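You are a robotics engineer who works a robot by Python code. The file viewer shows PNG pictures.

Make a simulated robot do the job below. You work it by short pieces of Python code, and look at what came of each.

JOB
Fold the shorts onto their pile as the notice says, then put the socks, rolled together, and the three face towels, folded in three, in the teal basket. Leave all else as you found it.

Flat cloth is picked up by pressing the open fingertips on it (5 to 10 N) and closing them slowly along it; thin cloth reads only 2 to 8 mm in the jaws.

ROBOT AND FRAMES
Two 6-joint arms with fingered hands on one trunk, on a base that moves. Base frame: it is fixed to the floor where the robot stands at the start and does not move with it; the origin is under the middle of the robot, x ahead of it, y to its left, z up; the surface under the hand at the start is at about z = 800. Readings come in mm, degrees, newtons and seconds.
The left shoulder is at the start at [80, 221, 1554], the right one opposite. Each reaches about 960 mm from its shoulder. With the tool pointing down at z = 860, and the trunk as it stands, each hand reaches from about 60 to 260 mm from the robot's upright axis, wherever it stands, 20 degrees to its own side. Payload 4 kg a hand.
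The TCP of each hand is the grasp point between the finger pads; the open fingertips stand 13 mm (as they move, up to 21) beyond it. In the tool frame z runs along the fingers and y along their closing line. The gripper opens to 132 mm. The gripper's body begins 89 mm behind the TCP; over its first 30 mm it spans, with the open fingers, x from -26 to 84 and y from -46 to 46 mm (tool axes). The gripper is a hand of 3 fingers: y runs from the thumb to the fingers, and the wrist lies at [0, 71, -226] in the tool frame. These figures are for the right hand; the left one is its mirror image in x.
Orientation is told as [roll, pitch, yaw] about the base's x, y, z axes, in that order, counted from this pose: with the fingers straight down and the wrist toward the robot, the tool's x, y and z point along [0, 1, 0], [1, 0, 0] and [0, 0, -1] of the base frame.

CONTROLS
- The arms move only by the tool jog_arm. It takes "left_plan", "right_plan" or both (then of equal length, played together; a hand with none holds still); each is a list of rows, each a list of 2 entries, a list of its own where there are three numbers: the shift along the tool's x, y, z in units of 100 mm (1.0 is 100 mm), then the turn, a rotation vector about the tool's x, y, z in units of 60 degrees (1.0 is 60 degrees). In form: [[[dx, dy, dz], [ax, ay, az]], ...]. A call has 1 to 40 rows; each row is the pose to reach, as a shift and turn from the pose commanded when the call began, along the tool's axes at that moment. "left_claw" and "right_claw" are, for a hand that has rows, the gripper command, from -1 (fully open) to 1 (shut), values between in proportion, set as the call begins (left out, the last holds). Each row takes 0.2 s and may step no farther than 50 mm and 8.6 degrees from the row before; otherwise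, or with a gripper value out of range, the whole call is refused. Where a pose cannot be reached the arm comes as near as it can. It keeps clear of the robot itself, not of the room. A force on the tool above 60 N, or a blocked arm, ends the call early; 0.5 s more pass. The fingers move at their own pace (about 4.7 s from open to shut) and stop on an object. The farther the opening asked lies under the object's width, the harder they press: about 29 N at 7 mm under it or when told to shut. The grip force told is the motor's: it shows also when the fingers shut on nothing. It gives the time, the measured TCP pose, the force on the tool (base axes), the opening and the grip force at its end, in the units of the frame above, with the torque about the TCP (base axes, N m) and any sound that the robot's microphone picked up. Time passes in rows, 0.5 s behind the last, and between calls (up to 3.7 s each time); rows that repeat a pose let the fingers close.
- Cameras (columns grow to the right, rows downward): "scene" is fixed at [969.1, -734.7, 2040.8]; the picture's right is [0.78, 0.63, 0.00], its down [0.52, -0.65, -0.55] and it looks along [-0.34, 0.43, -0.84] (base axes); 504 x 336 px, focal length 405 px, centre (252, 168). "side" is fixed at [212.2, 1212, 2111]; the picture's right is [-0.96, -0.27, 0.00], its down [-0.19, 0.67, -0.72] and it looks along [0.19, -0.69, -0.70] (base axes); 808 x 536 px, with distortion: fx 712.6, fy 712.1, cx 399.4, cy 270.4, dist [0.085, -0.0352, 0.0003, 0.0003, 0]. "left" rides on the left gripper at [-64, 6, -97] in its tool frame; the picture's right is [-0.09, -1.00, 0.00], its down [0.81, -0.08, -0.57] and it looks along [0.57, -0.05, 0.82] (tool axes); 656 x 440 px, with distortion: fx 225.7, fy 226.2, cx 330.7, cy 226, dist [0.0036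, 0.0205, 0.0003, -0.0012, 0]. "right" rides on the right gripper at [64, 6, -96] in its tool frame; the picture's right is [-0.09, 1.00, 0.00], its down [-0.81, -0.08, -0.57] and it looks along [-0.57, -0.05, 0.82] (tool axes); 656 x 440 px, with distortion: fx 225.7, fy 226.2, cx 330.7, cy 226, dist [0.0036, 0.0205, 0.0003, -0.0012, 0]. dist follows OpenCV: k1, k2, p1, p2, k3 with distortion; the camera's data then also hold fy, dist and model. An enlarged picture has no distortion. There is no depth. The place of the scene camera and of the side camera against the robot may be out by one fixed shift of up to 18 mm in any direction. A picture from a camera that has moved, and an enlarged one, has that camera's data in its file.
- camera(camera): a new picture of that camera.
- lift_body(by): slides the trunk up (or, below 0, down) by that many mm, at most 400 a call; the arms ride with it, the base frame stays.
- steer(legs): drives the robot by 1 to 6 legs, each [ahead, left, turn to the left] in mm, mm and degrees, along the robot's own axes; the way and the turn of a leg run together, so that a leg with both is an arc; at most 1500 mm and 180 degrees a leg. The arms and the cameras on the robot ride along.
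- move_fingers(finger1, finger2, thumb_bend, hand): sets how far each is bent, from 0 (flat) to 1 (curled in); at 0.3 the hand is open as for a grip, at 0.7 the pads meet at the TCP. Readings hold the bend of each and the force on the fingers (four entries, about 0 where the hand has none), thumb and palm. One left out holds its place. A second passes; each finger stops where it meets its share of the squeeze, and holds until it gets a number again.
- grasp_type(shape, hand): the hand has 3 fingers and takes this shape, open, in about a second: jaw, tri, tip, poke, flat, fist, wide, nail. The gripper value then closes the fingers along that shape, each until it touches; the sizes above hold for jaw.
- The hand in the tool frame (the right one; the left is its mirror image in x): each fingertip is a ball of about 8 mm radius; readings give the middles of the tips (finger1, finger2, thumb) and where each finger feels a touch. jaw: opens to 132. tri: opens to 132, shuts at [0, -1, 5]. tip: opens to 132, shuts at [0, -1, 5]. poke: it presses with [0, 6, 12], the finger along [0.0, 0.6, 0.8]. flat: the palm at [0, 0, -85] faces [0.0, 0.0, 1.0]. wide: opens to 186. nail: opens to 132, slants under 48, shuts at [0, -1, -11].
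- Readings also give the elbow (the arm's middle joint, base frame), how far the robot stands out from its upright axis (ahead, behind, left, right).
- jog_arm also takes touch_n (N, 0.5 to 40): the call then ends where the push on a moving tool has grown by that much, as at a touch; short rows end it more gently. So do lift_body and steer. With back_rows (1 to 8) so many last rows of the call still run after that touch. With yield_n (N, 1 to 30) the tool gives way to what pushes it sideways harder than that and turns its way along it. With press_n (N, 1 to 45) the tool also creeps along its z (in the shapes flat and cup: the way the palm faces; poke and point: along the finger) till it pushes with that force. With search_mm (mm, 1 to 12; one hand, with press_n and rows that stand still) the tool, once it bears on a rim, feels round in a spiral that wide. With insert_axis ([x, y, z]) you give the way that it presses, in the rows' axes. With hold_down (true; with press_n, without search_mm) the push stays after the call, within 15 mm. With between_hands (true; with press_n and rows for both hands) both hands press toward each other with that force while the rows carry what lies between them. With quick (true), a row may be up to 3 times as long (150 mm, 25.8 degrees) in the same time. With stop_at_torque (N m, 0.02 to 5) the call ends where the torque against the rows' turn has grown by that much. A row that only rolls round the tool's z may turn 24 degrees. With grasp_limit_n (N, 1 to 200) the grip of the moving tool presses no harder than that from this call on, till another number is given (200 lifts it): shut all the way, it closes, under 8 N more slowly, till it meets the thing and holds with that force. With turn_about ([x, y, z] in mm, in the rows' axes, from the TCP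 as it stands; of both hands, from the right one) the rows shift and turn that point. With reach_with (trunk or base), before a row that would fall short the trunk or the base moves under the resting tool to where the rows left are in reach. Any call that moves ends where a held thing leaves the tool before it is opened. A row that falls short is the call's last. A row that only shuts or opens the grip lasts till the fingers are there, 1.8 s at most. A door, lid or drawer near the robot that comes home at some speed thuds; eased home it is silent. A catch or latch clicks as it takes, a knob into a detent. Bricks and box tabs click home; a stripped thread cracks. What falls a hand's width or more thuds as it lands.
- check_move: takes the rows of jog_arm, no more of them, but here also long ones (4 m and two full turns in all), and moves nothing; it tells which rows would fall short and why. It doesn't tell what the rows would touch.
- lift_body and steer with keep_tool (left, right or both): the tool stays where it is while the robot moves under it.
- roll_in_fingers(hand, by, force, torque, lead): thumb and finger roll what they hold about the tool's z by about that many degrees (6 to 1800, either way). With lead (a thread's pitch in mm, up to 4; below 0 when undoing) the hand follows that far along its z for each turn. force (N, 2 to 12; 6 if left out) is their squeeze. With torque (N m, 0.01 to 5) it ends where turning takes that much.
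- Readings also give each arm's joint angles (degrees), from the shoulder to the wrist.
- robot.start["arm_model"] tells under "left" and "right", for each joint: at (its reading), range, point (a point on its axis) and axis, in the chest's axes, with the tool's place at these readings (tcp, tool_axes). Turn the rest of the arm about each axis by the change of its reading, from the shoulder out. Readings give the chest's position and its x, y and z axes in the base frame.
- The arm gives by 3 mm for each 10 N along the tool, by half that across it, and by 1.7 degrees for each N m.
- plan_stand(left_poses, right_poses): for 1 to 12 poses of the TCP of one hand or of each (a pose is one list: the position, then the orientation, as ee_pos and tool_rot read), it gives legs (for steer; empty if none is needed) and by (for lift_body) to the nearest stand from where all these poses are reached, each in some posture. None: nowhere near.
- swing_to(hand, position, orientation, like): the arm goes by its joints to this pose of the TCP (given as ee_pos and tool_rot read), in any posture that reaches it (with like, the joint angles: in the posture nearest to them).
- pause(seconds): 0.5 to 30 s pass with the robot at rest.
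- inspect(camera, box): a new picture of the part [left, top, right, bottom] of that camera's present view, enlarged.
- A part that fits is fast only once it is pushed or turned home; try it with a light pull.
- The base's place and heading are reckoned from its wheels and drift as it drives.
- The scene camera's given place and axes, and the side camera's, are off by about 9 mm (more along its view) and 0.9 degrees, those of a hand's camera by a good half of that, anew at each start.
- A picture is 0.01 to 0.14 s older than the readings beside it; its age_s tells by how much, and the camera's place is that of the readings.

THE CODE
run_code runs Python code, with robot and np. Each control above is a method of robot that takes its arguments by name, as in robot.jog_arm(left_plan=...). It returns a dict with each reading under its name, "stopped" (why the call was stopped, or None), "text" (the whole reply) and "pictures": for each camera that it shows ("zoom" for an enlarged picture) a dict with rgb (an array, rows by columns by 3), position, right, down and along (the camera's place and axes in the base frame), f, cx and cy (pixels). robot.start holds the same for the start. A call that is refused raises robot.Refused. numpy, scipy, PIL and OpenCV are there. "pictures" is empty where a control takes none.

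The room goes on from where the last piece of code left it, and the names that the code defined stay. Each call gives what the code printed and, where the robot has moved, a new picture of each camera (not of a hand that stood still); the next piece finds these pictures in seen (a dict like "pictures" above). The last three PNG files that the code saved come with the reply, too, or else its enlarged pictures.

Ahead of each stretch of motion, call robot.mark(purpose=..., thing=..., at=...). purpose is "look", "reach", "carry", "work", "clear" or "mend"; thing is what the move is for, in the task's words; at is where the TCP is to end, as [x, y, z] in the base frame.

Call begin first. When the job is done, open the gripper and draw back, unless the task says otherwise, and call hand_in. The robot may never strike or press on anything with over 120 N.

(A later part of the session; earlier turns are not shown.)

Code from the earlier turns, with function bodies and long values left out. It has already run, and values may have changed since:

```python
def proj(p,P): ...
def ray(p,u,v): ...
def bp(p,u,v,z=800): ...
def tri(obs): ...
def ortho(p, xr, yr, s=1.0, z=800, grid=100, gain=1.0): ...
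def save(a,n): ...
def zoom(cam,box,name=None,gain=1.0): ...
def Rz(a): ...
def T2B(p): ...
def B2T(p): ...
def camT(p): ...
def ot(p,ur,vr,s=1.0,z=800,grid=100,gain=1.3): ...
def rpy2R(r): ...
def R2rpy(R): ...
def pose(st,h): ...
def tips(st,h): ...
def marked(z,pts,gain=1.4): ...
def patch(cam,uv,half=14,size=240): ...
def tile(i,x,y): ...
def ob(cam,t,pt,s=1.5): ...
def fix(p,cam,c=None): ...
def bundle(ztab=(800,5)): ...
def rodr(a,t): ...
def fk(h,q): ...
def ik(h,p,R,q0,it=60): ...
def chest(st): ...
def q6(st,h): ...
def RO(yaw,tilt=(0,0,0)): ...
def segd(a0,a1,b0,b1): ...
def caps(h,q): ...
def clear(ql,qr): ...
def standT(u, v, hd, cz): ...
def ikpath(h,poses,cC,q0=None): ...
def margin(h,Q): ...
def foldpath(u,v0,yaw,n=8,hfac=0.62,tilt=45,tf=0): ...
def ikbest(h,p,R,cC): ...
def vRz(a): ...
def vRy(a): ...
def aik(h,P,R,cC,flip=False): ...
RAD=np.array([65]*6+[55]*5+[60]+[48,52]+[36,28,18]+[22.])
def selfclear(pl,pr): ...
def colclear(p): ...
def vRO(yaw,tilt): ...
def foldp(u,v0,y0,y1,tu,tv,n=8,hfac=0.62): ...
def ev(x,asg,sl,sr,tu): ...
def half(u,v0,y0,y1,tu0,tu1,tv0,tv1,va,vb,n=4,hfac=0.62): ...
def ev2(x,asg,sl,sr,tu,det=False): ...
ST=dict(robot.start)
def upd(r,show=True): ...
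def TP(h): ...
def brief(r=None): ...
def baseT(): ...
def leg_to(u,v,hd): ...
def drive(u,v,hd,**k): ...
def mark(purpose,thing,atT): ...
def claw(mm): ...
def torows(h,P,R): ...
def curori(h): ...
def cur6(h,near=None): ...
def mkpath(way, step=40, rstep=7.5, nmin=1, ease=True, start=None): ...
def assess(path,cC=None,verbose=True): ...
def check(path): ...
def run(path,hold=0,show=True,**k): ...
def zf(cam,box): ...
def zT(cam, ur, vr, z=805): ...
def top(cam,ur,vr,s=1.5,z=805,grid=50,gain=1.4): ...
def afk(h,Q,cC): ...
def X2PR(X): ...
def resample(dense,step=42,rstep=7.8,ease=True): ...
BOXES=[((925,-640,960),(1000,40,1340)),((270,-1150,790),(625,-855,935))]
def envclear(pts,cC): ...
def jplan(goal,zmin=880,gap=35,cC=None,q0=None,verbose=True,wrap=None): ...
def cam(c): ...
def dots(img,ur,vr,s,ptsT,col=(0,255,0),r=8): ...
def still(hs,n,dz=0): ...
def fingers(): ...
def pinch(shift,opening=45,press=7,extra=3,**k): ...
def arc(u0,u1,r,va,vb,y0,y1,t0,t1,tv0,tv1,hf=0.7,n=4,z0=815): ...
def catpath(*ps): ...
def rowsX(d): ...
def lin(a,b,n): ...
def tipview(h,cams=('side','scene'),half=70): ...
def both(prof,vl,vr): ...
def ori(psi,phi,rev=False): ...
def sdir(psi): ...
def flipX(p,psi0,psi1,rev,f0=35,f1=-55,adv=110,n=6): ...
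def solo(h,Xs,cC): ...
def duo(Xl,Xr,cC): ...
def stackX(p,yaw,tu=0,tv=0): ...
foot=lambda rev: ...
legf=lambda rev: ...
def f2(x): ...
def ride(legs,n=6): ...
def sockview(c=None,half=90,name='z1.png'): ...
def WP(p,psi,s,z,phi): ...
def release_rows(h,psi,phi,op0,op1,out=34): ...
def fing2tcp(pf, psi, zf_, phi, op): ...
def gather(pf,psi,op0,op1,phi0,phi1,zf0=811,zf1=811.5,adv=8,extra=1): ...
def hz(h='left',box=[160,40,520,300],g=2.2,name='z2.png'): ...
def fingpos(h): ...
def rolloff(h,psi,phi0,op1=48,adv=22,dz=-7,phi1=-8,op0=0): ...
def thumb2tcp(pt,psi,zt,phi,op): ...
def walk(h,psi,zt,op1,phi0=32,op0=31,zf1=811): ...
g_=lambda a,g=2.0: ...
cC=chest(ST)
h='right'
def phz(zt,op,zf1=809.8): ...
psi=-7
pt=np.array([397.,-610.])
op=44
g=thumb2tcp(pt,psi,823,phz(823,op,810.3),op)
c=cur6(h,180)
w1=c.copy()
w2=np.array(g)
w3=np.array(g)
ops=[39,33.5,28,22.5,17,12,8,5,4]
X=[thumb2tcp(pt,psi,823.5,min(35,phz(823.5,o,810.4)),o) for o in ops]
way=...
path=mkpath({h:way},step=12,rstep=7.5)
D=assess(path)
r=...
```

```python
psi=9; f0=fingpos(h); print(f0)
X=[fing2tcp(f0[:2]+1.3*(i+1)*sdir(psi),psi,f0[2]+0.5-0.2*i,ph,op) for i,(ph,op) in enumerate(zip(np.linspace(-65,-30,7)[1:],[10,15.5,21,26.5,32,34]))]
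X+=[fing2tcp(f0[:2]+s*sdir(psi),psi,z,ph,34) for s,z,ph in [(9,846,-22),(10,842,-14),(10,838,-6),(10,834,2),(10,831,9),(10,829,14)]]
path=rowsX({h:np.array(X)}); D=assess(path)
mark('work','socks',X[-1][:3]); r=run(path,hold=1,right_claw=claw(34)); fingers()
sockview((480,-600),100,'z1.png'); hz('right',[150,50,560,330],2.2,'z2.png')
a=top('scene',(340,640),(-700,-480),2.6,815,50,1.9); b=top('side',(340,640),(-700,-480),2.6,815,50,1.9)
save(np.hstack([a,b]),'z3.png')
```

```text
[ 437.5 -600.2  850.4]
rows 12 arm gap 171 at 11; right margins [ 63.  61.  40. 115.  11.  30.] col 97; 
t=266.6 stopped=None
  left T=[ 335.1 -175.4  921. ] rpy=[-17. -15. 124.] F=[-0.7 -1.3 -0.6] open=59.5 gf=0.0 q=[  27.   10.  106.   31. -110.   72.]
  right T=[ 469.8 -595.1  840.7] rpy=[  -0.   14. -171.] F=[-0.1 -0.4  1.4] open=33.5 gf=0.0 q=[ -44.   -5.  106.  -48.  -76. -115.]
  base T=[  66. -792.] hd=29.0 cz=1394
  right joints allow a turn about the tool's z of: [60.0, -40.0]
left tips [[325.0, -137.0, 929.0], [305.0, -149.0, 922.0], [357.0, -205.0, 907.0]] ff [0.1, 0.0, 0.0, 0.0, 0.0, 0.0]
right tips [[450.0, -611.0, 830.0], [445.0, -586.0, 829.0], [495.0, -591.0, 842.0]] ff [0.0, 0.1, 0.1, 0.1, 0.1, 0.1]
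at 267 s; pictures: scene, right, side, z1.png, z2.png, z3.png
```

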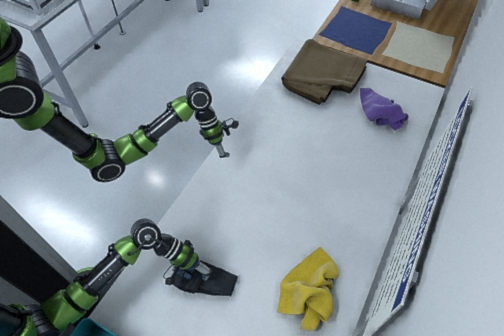

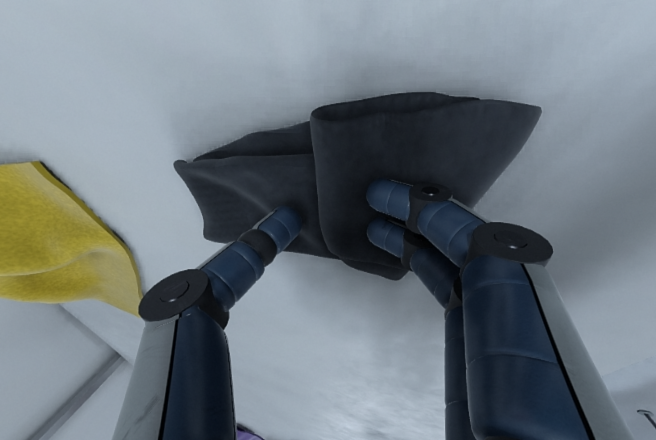

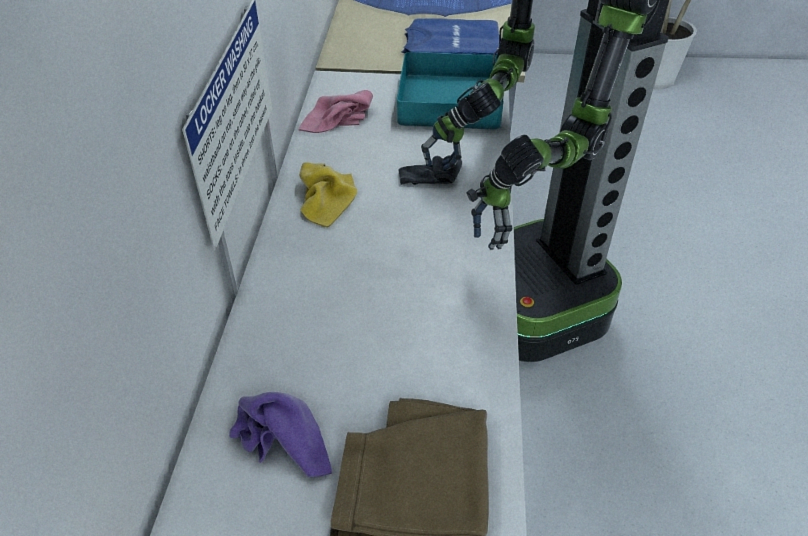

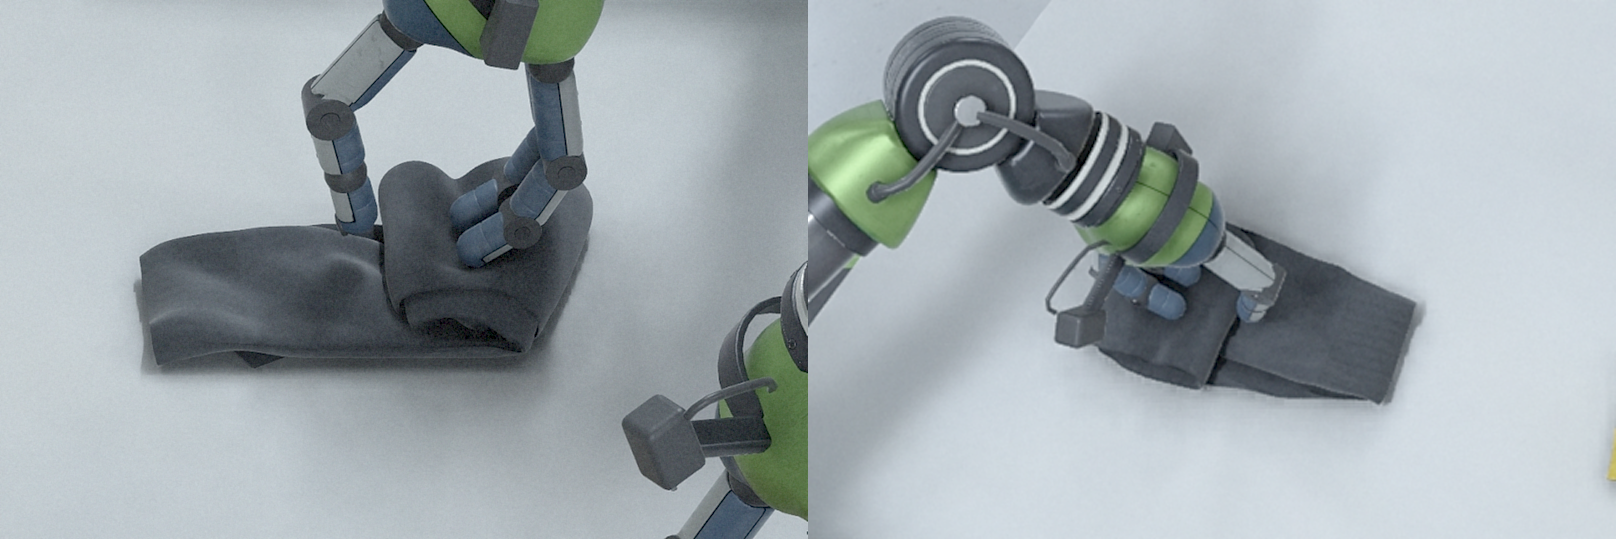

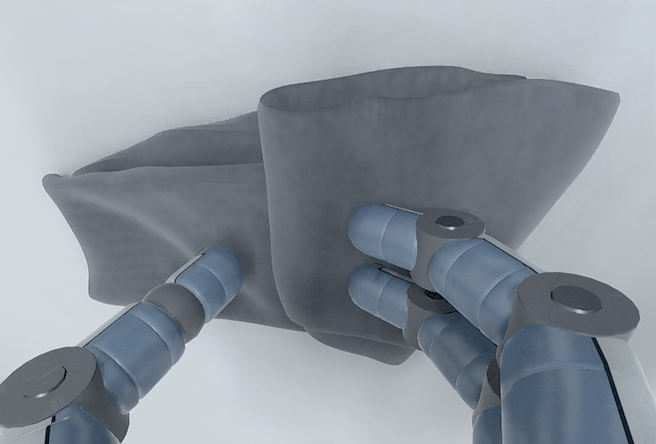

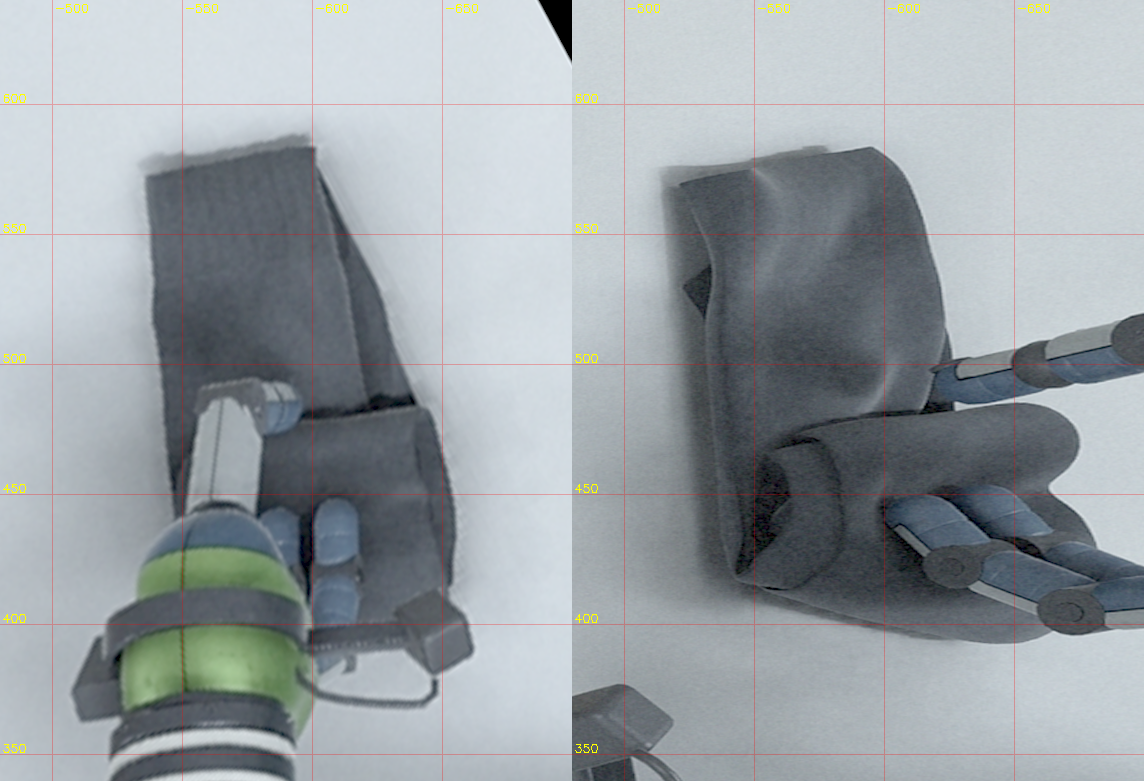

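```python
p=zT('side',(230,680),(-1230,-800),[800,900])
a=ot(p,(230,680),(-1230,-800),1.6,895,50,1.3); b=ot(p,(230,680),(-1230,-800),1.6,803,50,1.3)
save(np.hstack([a,b]),'z1.png'); save(p['rgb'],'z2.png'); print(BOXES, RAD)
for cz in [1394,1450,1500,1554]:
  c2=standT(*baseT(),cz)
  for psi in [180,150,-150,-90,90]:
    out=[]
    for pp,z,ph in [((470,-1100),960,0),((520,-1100),900,-10),((555,-1100),862,-25),((520,-1100),850,-65),((480,-1100),840,14)]:
        X=[*pp,z,*ori(psi,ph,True)]; Q,mg,pts=aik('right',*X2PR(X),c2); out.append('%4.0f(J%d)'%(mg.min(),mg[0].argmin()+1))
    print(cz,psi,' '.join(out))
```

```text
[((925, -640, 960), (1000, 40, 1340)), ((270, -1168, 790), (614, -846, 902))] [65. 65. 65. 65. 65. 65. 55. 55. 55. 55. 55. 60. 48. 52. 36. 28. 18. 22.]
1394 180  -40(J5)  -27(J5)   -7(J5)   22(J1)  -32(J5)
1394 150  -50(J5)  -31(J5)   -9(J5)   24(J3)  -38(J5)
1394 -150  -25(J5)  -15(J5)   -1(J5)   16(J1)  -17(J5)
1394 -90    7(J3)   14(J5)   14(J5)    3(J5)   26(J5)
1394 90  -29(J5)  -14(J5)    1(J5)   20(J5)  -20(J5)
1450 180  -33(J5)  -17(J5)    2(J5)   22(J1)  -24(J5)
1450 150  -40(J5)  -22(J5)    0(J5)   31(J2)  -29(J5)
1450 -150  -18(J5)   -7(J5)    8(J5)   16(J1)  -11(J5)
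1450 -90   14(J3)   22(J5)   23(J5)   13(J5)   32(J5)
1450 90  -22(J5)   -6(J5)   10(J5)   28(J5)  -14(J5)
1500 180  -25(J5)   -9(J5)   10(J5)   22(J1)  -16(J5)
1500 150  -32(J5)  -13(J5)    8(J5)   34(J2)  -20(J5)
1500 -150  -12(J5)    1(J5)   16(J5)   16(J1)   -4(J5)
1500 -90   22(J3)   30(J5)   31(J5)   22(J5)   36(J5)
1500 90  -16(J5)    2(J5)   18(J5)   36(J5)   -7(J5)
1554 180  -17(J5)   -1(J5)   19(J5)   22(J1)   -6(J5)
1554 150  -23(J5)   -4(J5)   17(J5)   38(J2)  -10(J5)
1554 -150   -4(J5)    9(J5)   25(J5)   16(J1)    3(J5)
1554 -90   30(J3)   38(J5)   40(J5)   13(J3)   41(J5)
1554 90   -8(J5)   10(J5)   27(J5)   44(J5)    1(J5)
at 267 s; pictures: z1.png, z2.png
```

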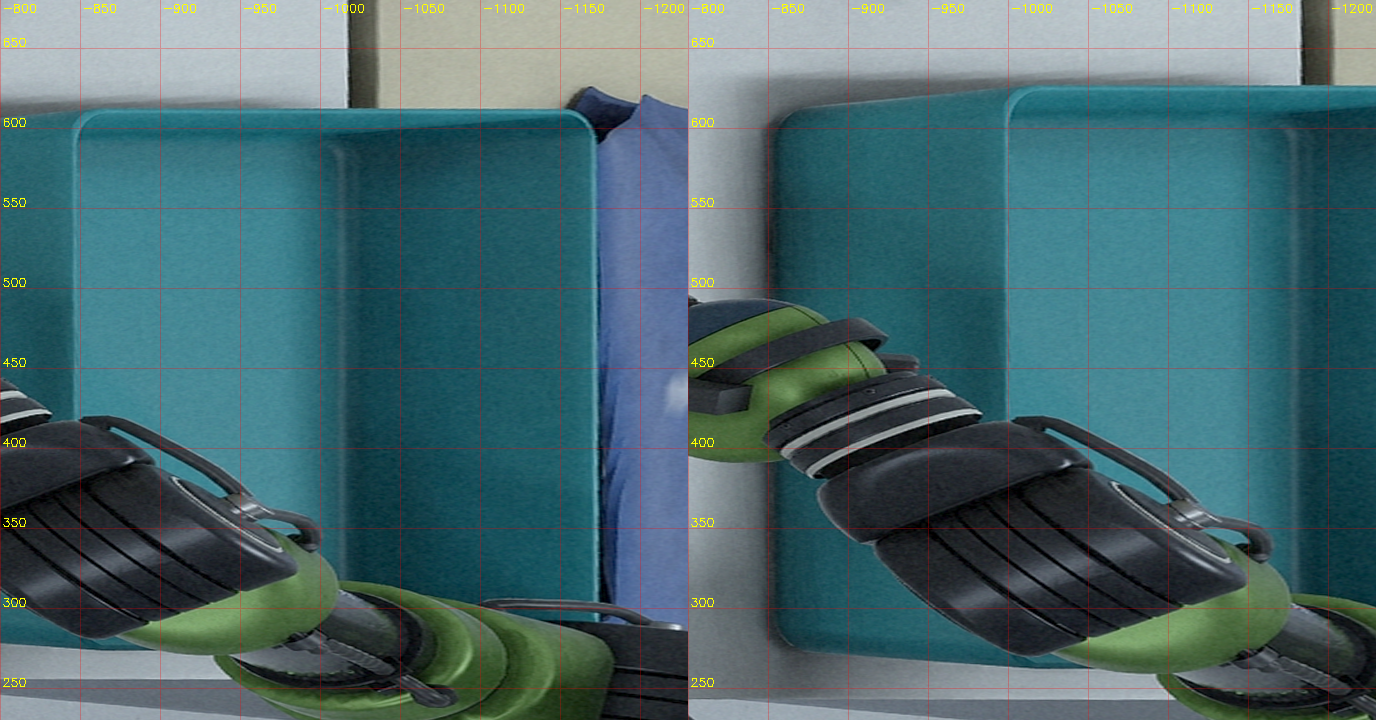

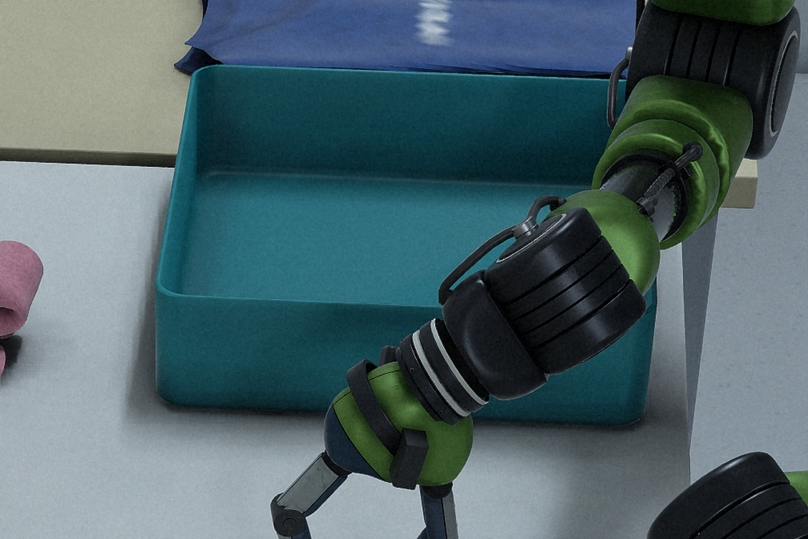

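```python
psi=0; pt=np.array([436.,-600.]); op=50
g=thumb2tcp(pt,psi,826,phz(826,op,810.3),op); c=cur6(h,180)
w1=c.copy(); w1[2]+=28; w1[0]-=2
w2=np.array(g); w2[2]+=54; w2[0]+=22; w2[3]=184
w3=np.array(g); w3[2]+=28; w3[0]-=2
path=mkpath({h:[w1,w2,w3,g]},step=19,rstep=7); assess(path); print(np.round(g,1))
r=check(path)
if 'every row' in r['text']:
    mark('reach','socks',g[:3]); r=run(path,right_claw=claw(op)); fingers()
    sockview((460,-600),100,'z1.png'); hz('right',[150,50,460,330],2.2,'z2.png')
```

```text
rows 9 arm gap 104 at 7; right margins [ 52.  61.  36. 110.  23.  54.] col 96; 
[ 402.5 -600.   822.   180.     0.   -13.7]
every row is in reach
right fingertips at the last pose, as now bent (base frame): [[482.0, -536.0, 810.0], [477.0, -512.0, 810.0], [528.0, -515.0, 823.0]]
t=268.9 stopped=None
  left T=[ 334.8 -175.4  921.2] rpy=[-17. -15. 124.] F=[-0.9 -1.3 -0.6] open=59.5 gf=0.1 q=[  27.   10.  106.   31. -110.   72.]
  right T=[ 402.6 -600.1  822. ] rpy=[   0.   14. -180.] F=[-0.8 -0.8  4. ] open=50.2 gf=0.0 q=[-56.  -5. 103. -54. -90. -99.]
  base T=[  66. -792.] hd=29.0 cz=1394
  right joints allow a turn about the tool's z of: [40.0, -60.0]
left tips [[325.0, -137.0, 930.0], [305.0, -149.0, 922.0], [356.0, -205.0, 907.0]] ff [0.0, 0.0, 0.0, 0.1, 0.1, 0.1]
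right tips [[371.0, -613.0, 809.0], [372.0, -588.0, 810.0], [436.0, -600.0, 827.0]] ff [1.8, 0.1, 0.1, 0.0, 0.0, 0.1]
at 269 s; pictures: scene, right, side, z1.png, z2.png
```

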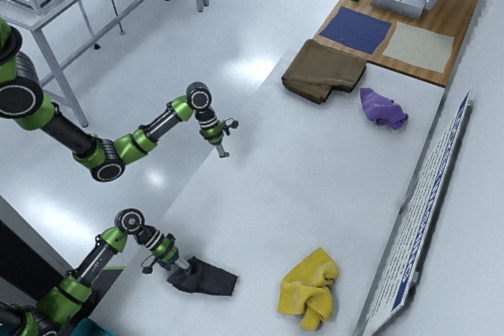

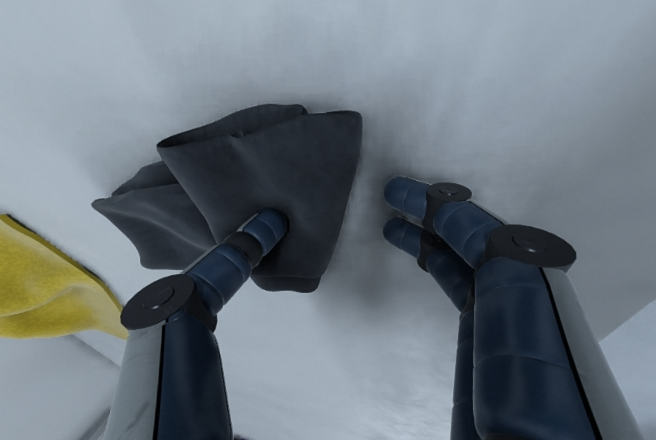

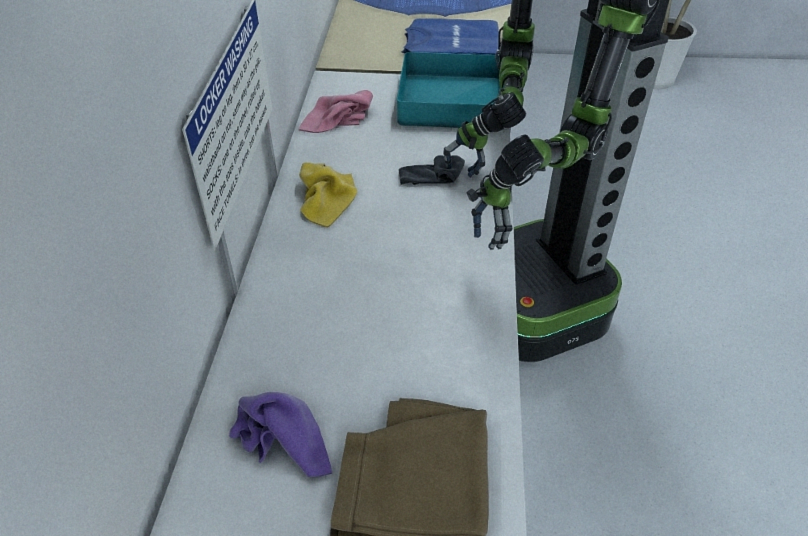

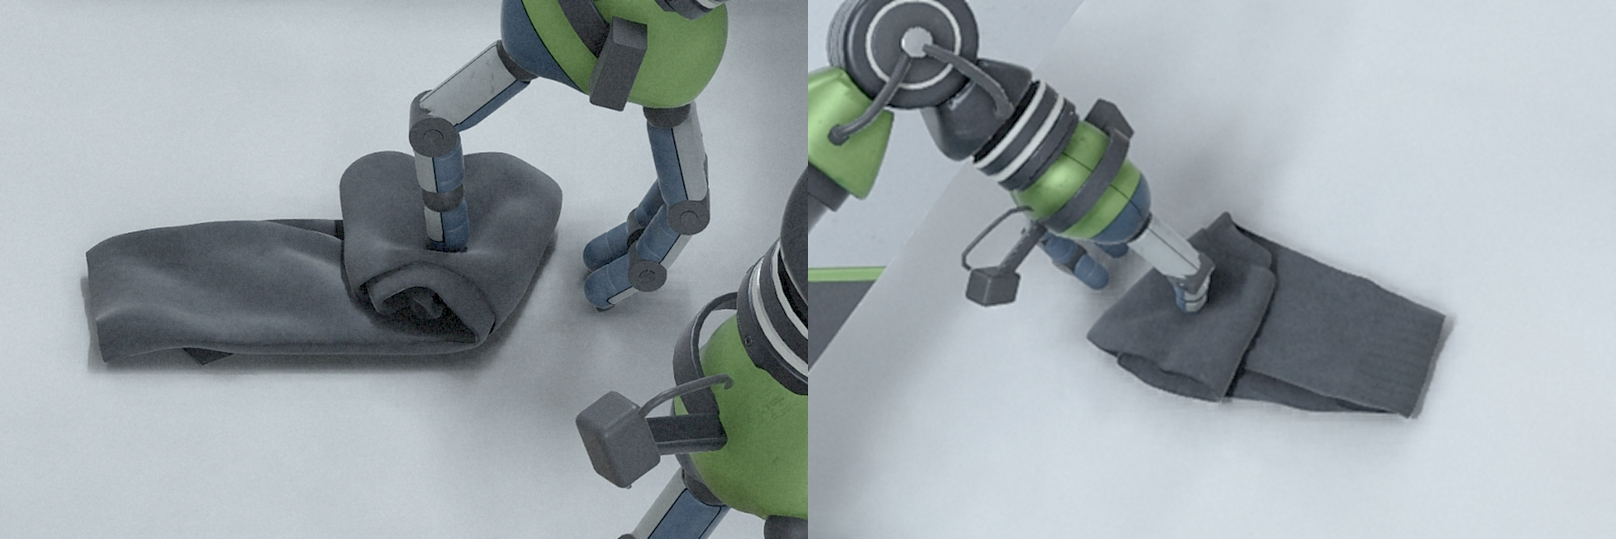

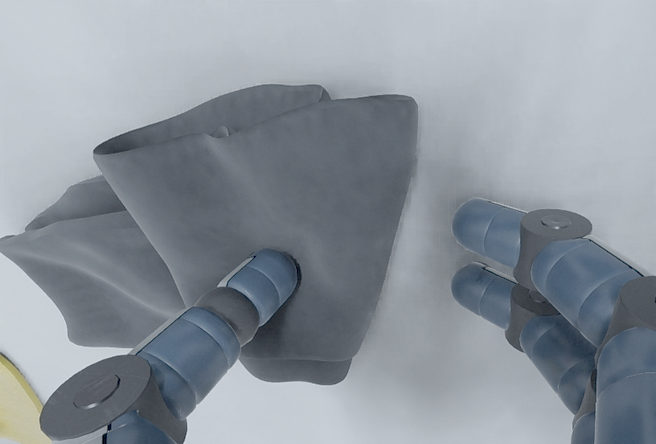

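```python
ops=[44.5,39,33.5,28,22.5,17,13,10,8,7]; X=[thumb2tcp(pt,psi,826,min(36,phz(826,o,810.4)),o) for o in ops]
path=rowsX({h:np.array(X)}); assess(path)
mark('reach','socks',X[-1][:3]); r=run(path,hold=2,right_claw=1); fingers()
sockview((460,-600),100,'z1.png'); hz('right',[150,50,460,330],2.2,'z2.png')
```

```text
rows 10 arm gap 80 at 7; right margins [44. 61. 45. 88. 24. 73.] col 95; 
t=271.8 stopped=None
  left T=[ 335.  -175.4  921.1] rpy=[-17. -15. 124.] F=[-0.5 -1.2 -0.7] open=59.5 gf=0.0 q=[  27.   10.  106.   31. -110.   72.]
  right T=[ 423.9 -600.1  821. ] rpy=[  -0.   36. -180.] F=[-0.4 -0.9  0.1] open=0.8 gf=28.8 q=[-63.  -5.  92. -76. -91. -87.]
  base T=[  66. -792.] hd=29.0 cz=1394
  right joints allow a turn about the tool's z of: [40.0, -70.0]
left tips [[325.0, -137.0, 930.0], [305.0, -149.0, 922.0], [357.0, -205.0, 907.0]] ff [0.0, 0.1, 0.0, 0.1, 0.1, 0.0]
right tips [[422.0, -613.0, 812.0], [421.0, -588.0, 812.0], [436.0, -600.0, 826.0]] ff [0.0, 0.1, 0.0, 0.0, 0.0, 0.0]
at 273 s; pictures: scene, right, side, z1.png, z2.png
```

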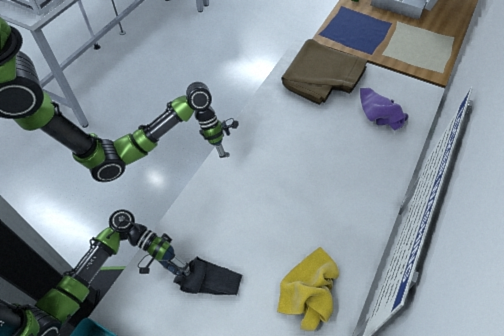

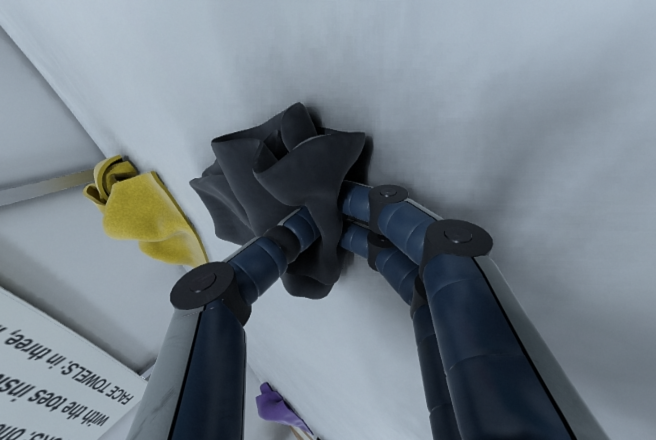

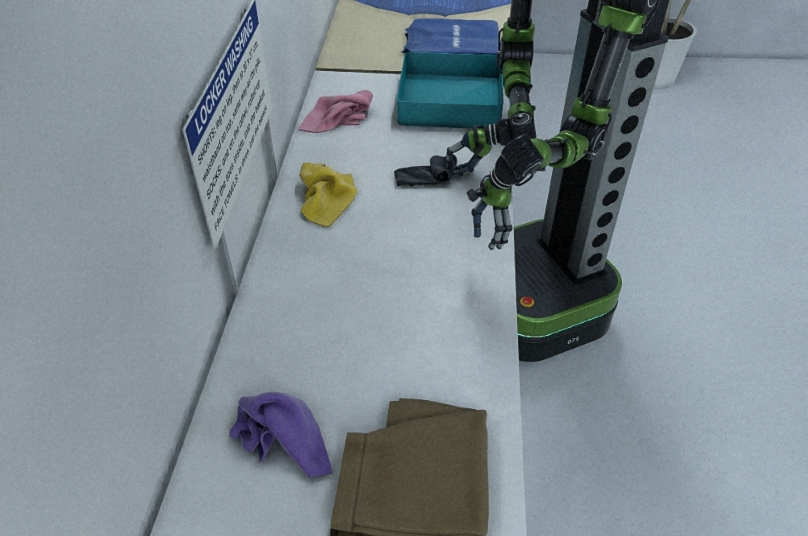

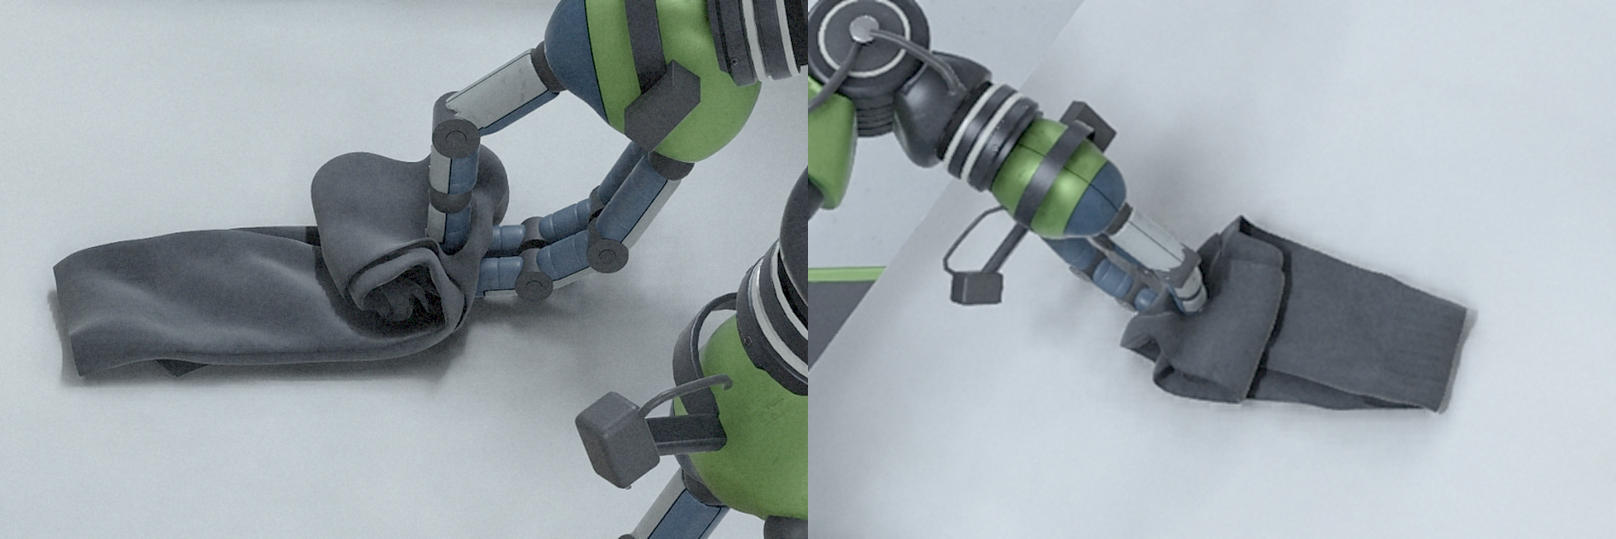

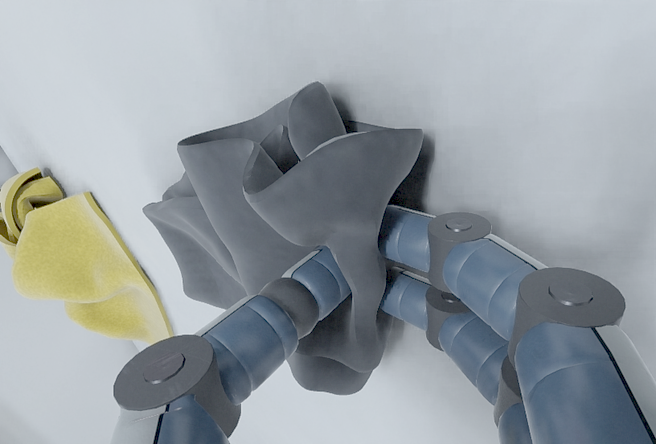

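```python
way=[[425,-600,847,*ori(1,13,True)],[437,-599,871,*ori(4,-20,True)],[462,-596,875,*ori(7,-52,True)],[495,-591,867,*ori(9,-63,True)],[519,-587,853,*ori(10,-63,True)]]
path=mkpath({h:way},step=12,rstep=7.5); D=assess(path)
r=check(path)
if 'every row' in r['text']:
    mark('work','socks',way[-1][:3]); r=run(path); fingers()
    sockview((520,-590),100,'z1.png'); hz('right',[150,50,460,330],2.2,'z2.png')
    zs=zT('side',(440,590),(-620,-540),[800,860]); save((255*np.clip(zs['rgb']/140.,0,1)**(1/1.8)).astype(np.uint8),'z3.png')
```

```text
rows 21 arm gap 85 at 0; right margins [47. 60. 11. 93.  7. 23.] col 96; 
every row is in reach
right fingertips at the last pose, as now bent (base frame): [[611.0, -501.0, 856.0], [602.0, -478.0, 856.0], [617.0, -486.0, 839.0]]
t=280.3 stopped=None
  left T=[ 335.1 -175.5  921.1] rpy=[-17. -15. 124.] F=[-0.8 -1.2 -0.5] open=59.5 gf=0.0 q=[  27.   10.  106.   31. -110.   72.]
  right T=[ 519.6 -587.5  852.7] rpy=[  -0.  -63. -170.] F=[-1.8  3.4  2. ] open=1.8 gf=29.3 q=[ -12.   36.   44.   12. -100. -148.]
  base T=[  66. -792.] hd=29.0 cz=1394
  right joints allow a turn about the tool's z of: [30.0, -30.0]
left tips [[325.0, -137.0, 930.0], [305.0, -149.0, 922.0], [357.0, -205.0, 907.0]] ff [0.0, 0.0, 0.0, 0.0, 0.0, 0.0]
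right tips [[513.0, -601.0, 857.0], [508.0, -578.0, 858.0], [522.0, -587.0, 844.0]] ff [0.0, 0.0, 0.1, 0.0, 0.0, 0.0]
at 280 s; pictures: scene, right, side, z1.png, z2.png, z3.png
```

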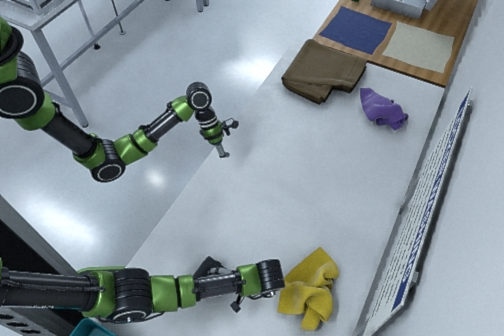

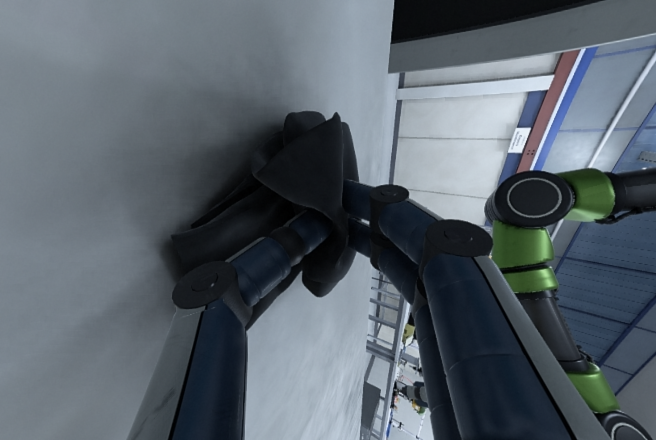

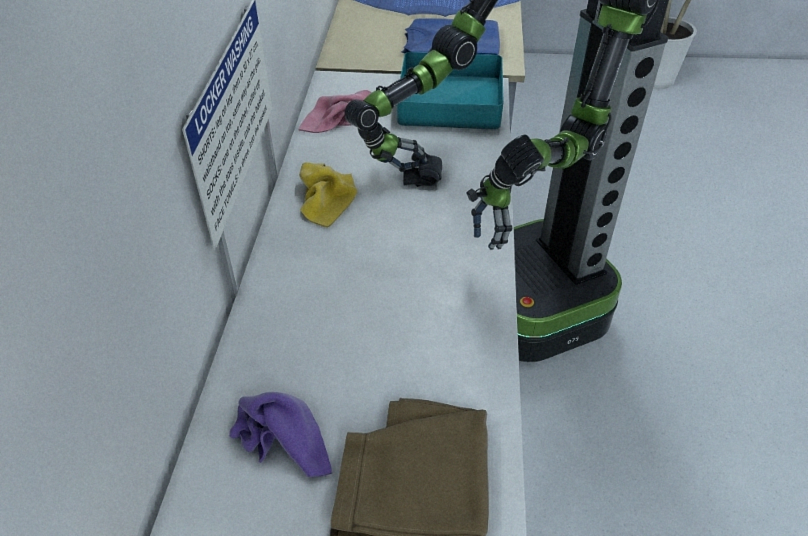

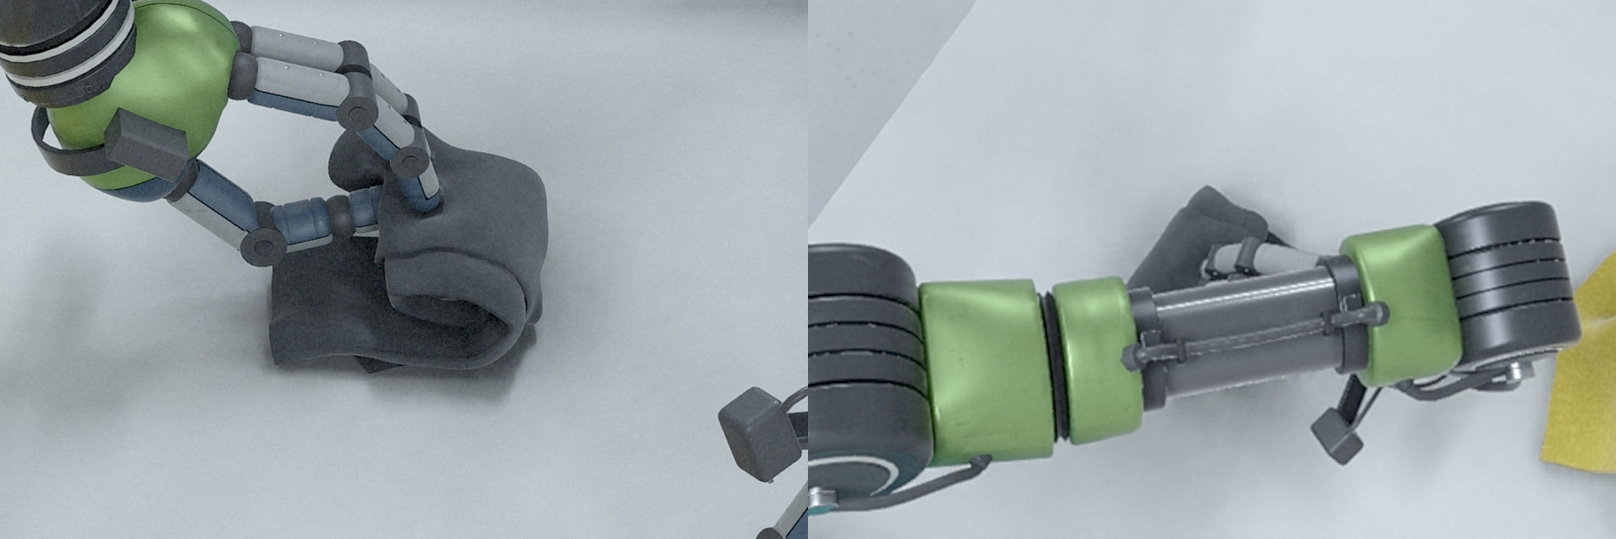

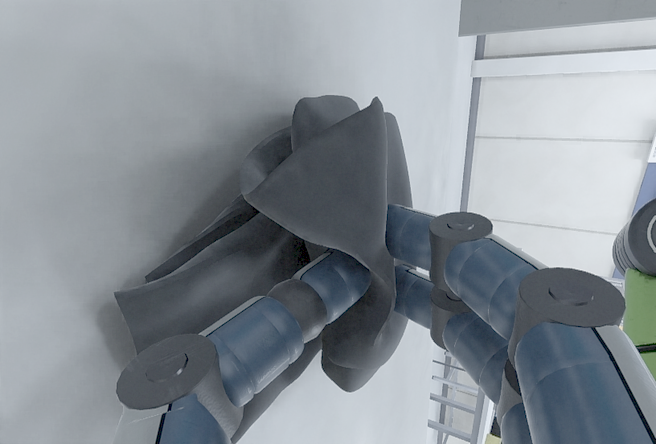

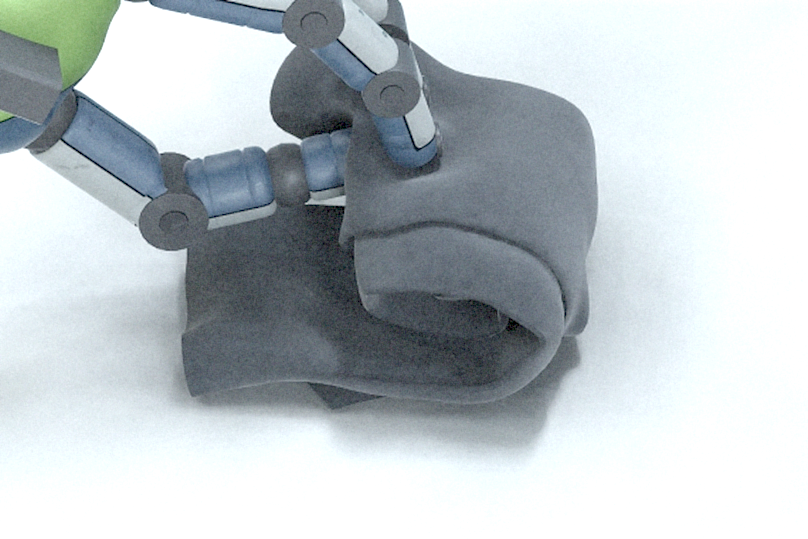

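```python
psi=10; f0=fingpos(h); print(f0)
X=[fing2tcp(f0[:2]+1.2*(i+1)*sdir(psi),psi,f0[2]-0.6*i,ph,op) for i,(ph,op) in enumerate(zip(np.linspace(-63,-29,7)[1:],[7,12.5,18,23.5,29,35]))]
X+=[fing2tcp(f0[:2]+s*sdir(psi),psi,z,ph,op) for s,z,ph,op in [(8,850,-21,40),(8,845,-14,46),(8,839,-7,52),(8,833,-2,57),(8,828,1,60),(8,826,2,60)]]
path=rowsX({h:np.array(X)}); D=assess(path)
mark('work','socks',X[-1][:3]); r=run(path,hold=1,right_claw=claw(60)); fingers()
sockview((520,-590),100,'z1.png'); hz('right',[150,50,560,330],2.2,'z2.png')
a=top('scene',(400,640),(-690,-490),3,815,50,1.9); b=top('side',(400,640),(-690,-490),3,815,50,1.9)
save(np.hstack([a,b]),'z3.png')
```

```text
[ 510.5 -589.1  857.1]
rows 12 arm gap 271 at 11; right margins [ 80.  72.  20. 133.  16.  24.] col 123; 
t=283.0 stopped=None
  left T=[ 334.8 -175.5  921.2] rpy=[-17. -15. 124.] F=[-0.6 -1.2 -0.7] open=59.5 gf=0.0 q=[  27.   10.  106.   31. -110.   72.]
  right T=[ 554.9 -581.1  833.9] rpy=[   0.    2. -170.] F=[-1.4 -0.   4.5] open=61.1 gf=0.0 q=[ -28.    6.   96.  -30.  -73. -132.]
  base T=[  66. -792.] hd=29.0 cz=1394
  right joints allow a turn about the tool's z of: [70.0, -30.0]
left tips [[325.0, -137.0, 930.0], [305.0, -149.0, 922.0], [356.0, -205.0, 907.0]] ff [0.0, 0.1, 0.0, 0.0, 0.0, 0.0]
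right tips [[519.0, -600.0, 827.0], [514.0, -576.0, 828.0], [593.0, -574.0, 831.0]] ff [0.1, 0.0, 0.1, 0.1, 0.0, 0.0]
at 283 s; pictures: scene, right, side, z1.png, z2.png, z3.png
```

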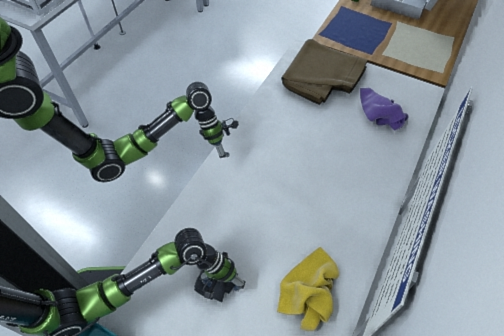

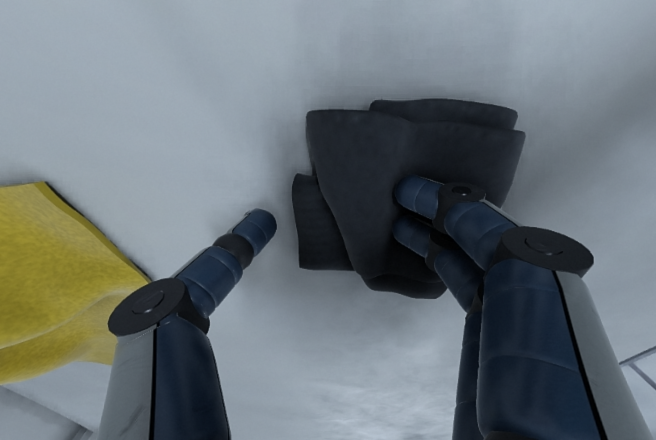

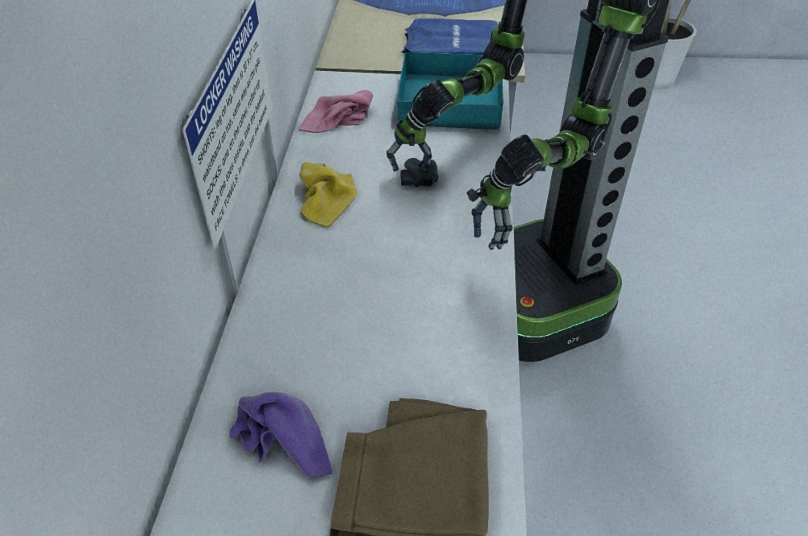

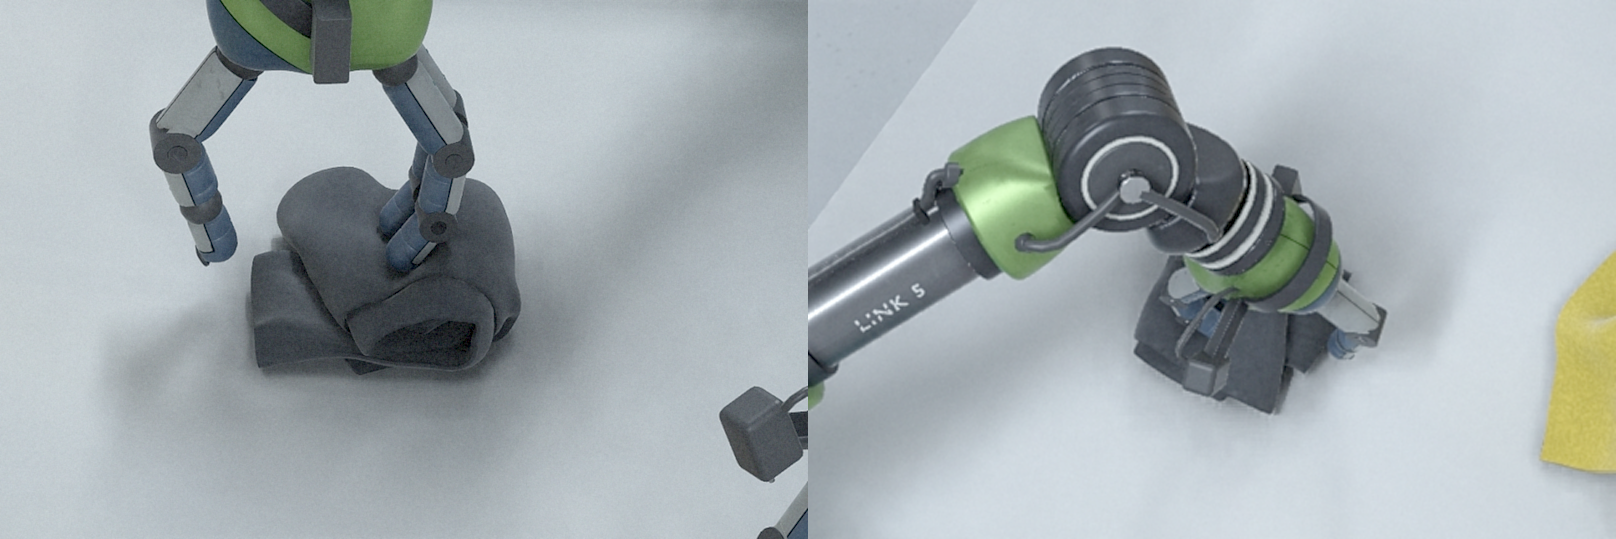

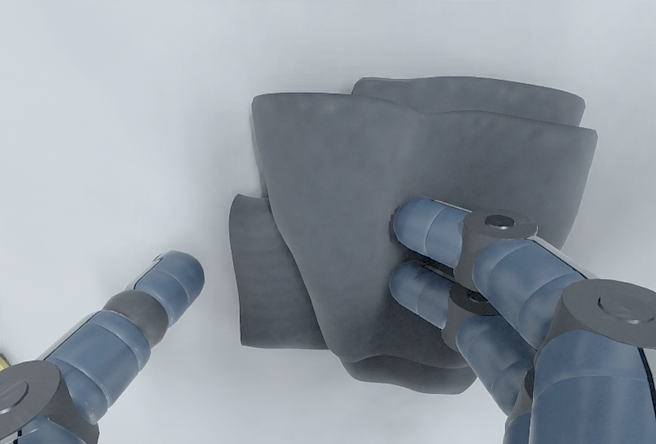

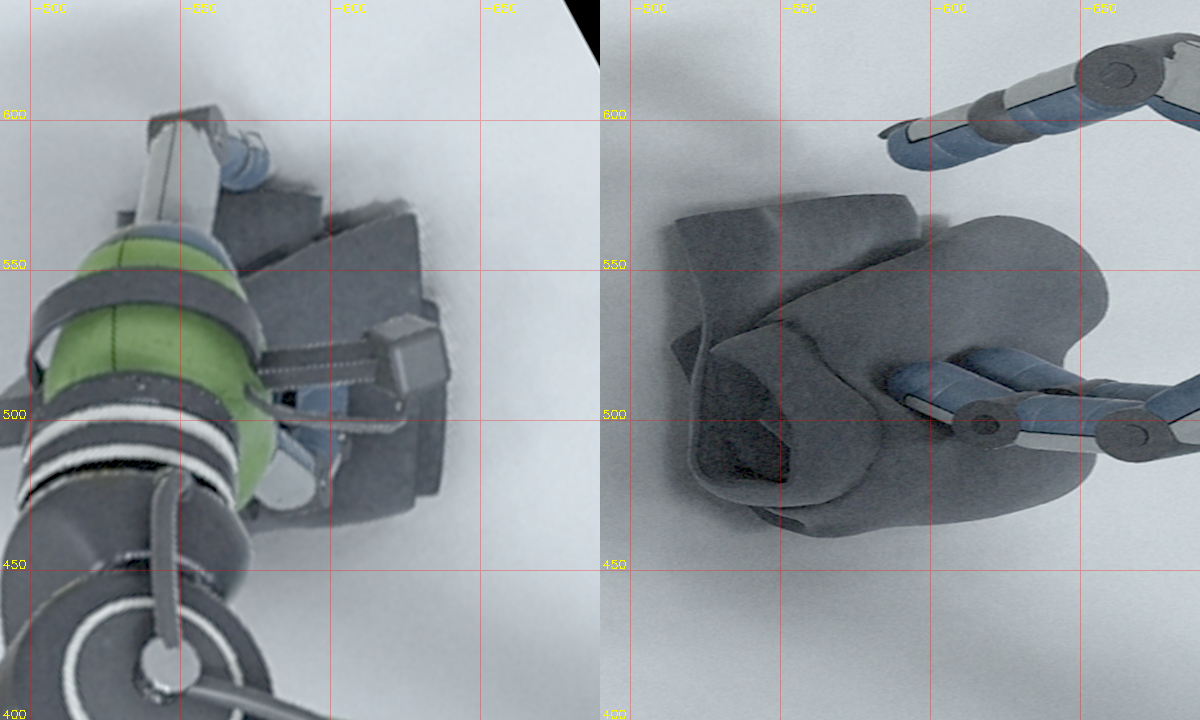

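```python
f0=fingpos(h); zf0=826.5
def phr(op,zt=810.2): return -float(np.degrees(np.arcsin(min(0.72,(zf0+1-zt)/(op+16.5)))))
X=[fing2tcp(f0[:2],ps,zf0,ph,61) for ps,ph in [(11,-4),(12.5,-10),(13,phr(61))]]
path=rowsX({h:np.array(X)}); mark('reach','socks',fing2tcp(f0[:2],13,zf0,phr(8),8)[:3]); r=run(path,show=False); fingers(); print(ST['right_force'])
ops=[55.5,50,44.5,39,33.5,28,22.5,17,13,10,8,8]; X=[fing2tcp(f0[:2],13,zf0,phr(o),o) for o in ops]
path=rowsX({h:np.array(X)}); assess(path)
r=run(path,hold=2,right_claw=1); fingers()
sockview((520,-590),100,'z1.png'); hz('right',[150,50,460,330],2.2,'z2.png')
```

```text
left tips [[325.0, -137.0, 930.0], [305.0, -149.0, 922.0], [356.0, -205.0, 907.0]] ff [0.1, 0.0, 0.1, 0.0, 0.0, 0.0]
right tips [[521.0, -599.0, 825.0], [516.0, -575.0, 828.0], [591.0, -570.0, 810.0]] ff [0.1, 0.0, 0.0, 0.0, 0.1, 0.1]
[-0.2, 0.0, 5.5]
rows 12 arm gap 299 at 0; right margins [ 85.  80.  31. 148.  23.  24.] col 146; 
t=287.6 stopped=None
  left T=[ 334.8 -175.5  921.2] rpy=[-17. -15. 124.] F=[-0.8 -1.3 -0.9] open=59.5 gf=0.0 q=[  27.   10.  106.   31. -110.   72.]
  right T=[ 528.3 -585.5  819.6] rpy=[   1.  -45. -168.] F=[-2.1  1.2  6.2] open=10.1 gf=29.1 q=[ -16.   27.   61.    2.  -93. -148.]
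  base T=[  66. -792.] hd=29.0 cz=1394
  right joints allow a turn about the tool's z of: [60.0, -20.0]
left tips [[325.0, -137.0, 930.0], [305.0, -149.0, 922.0], [356.0, -205.0, 907.0]] ff [0.1, 0.1, 0.0, 0.0, 0.0, 0.1]
right tips [[517.0, -602.0, 826.0], [511.0, -578.0, 827.0], [533.0, -585.0, 811.0]] ff [0.1, 0.0, 0.0, 0.0, 0.0, 0.1]
at 288 s; pictures: scene, right, side, z1.png, z2.png
```

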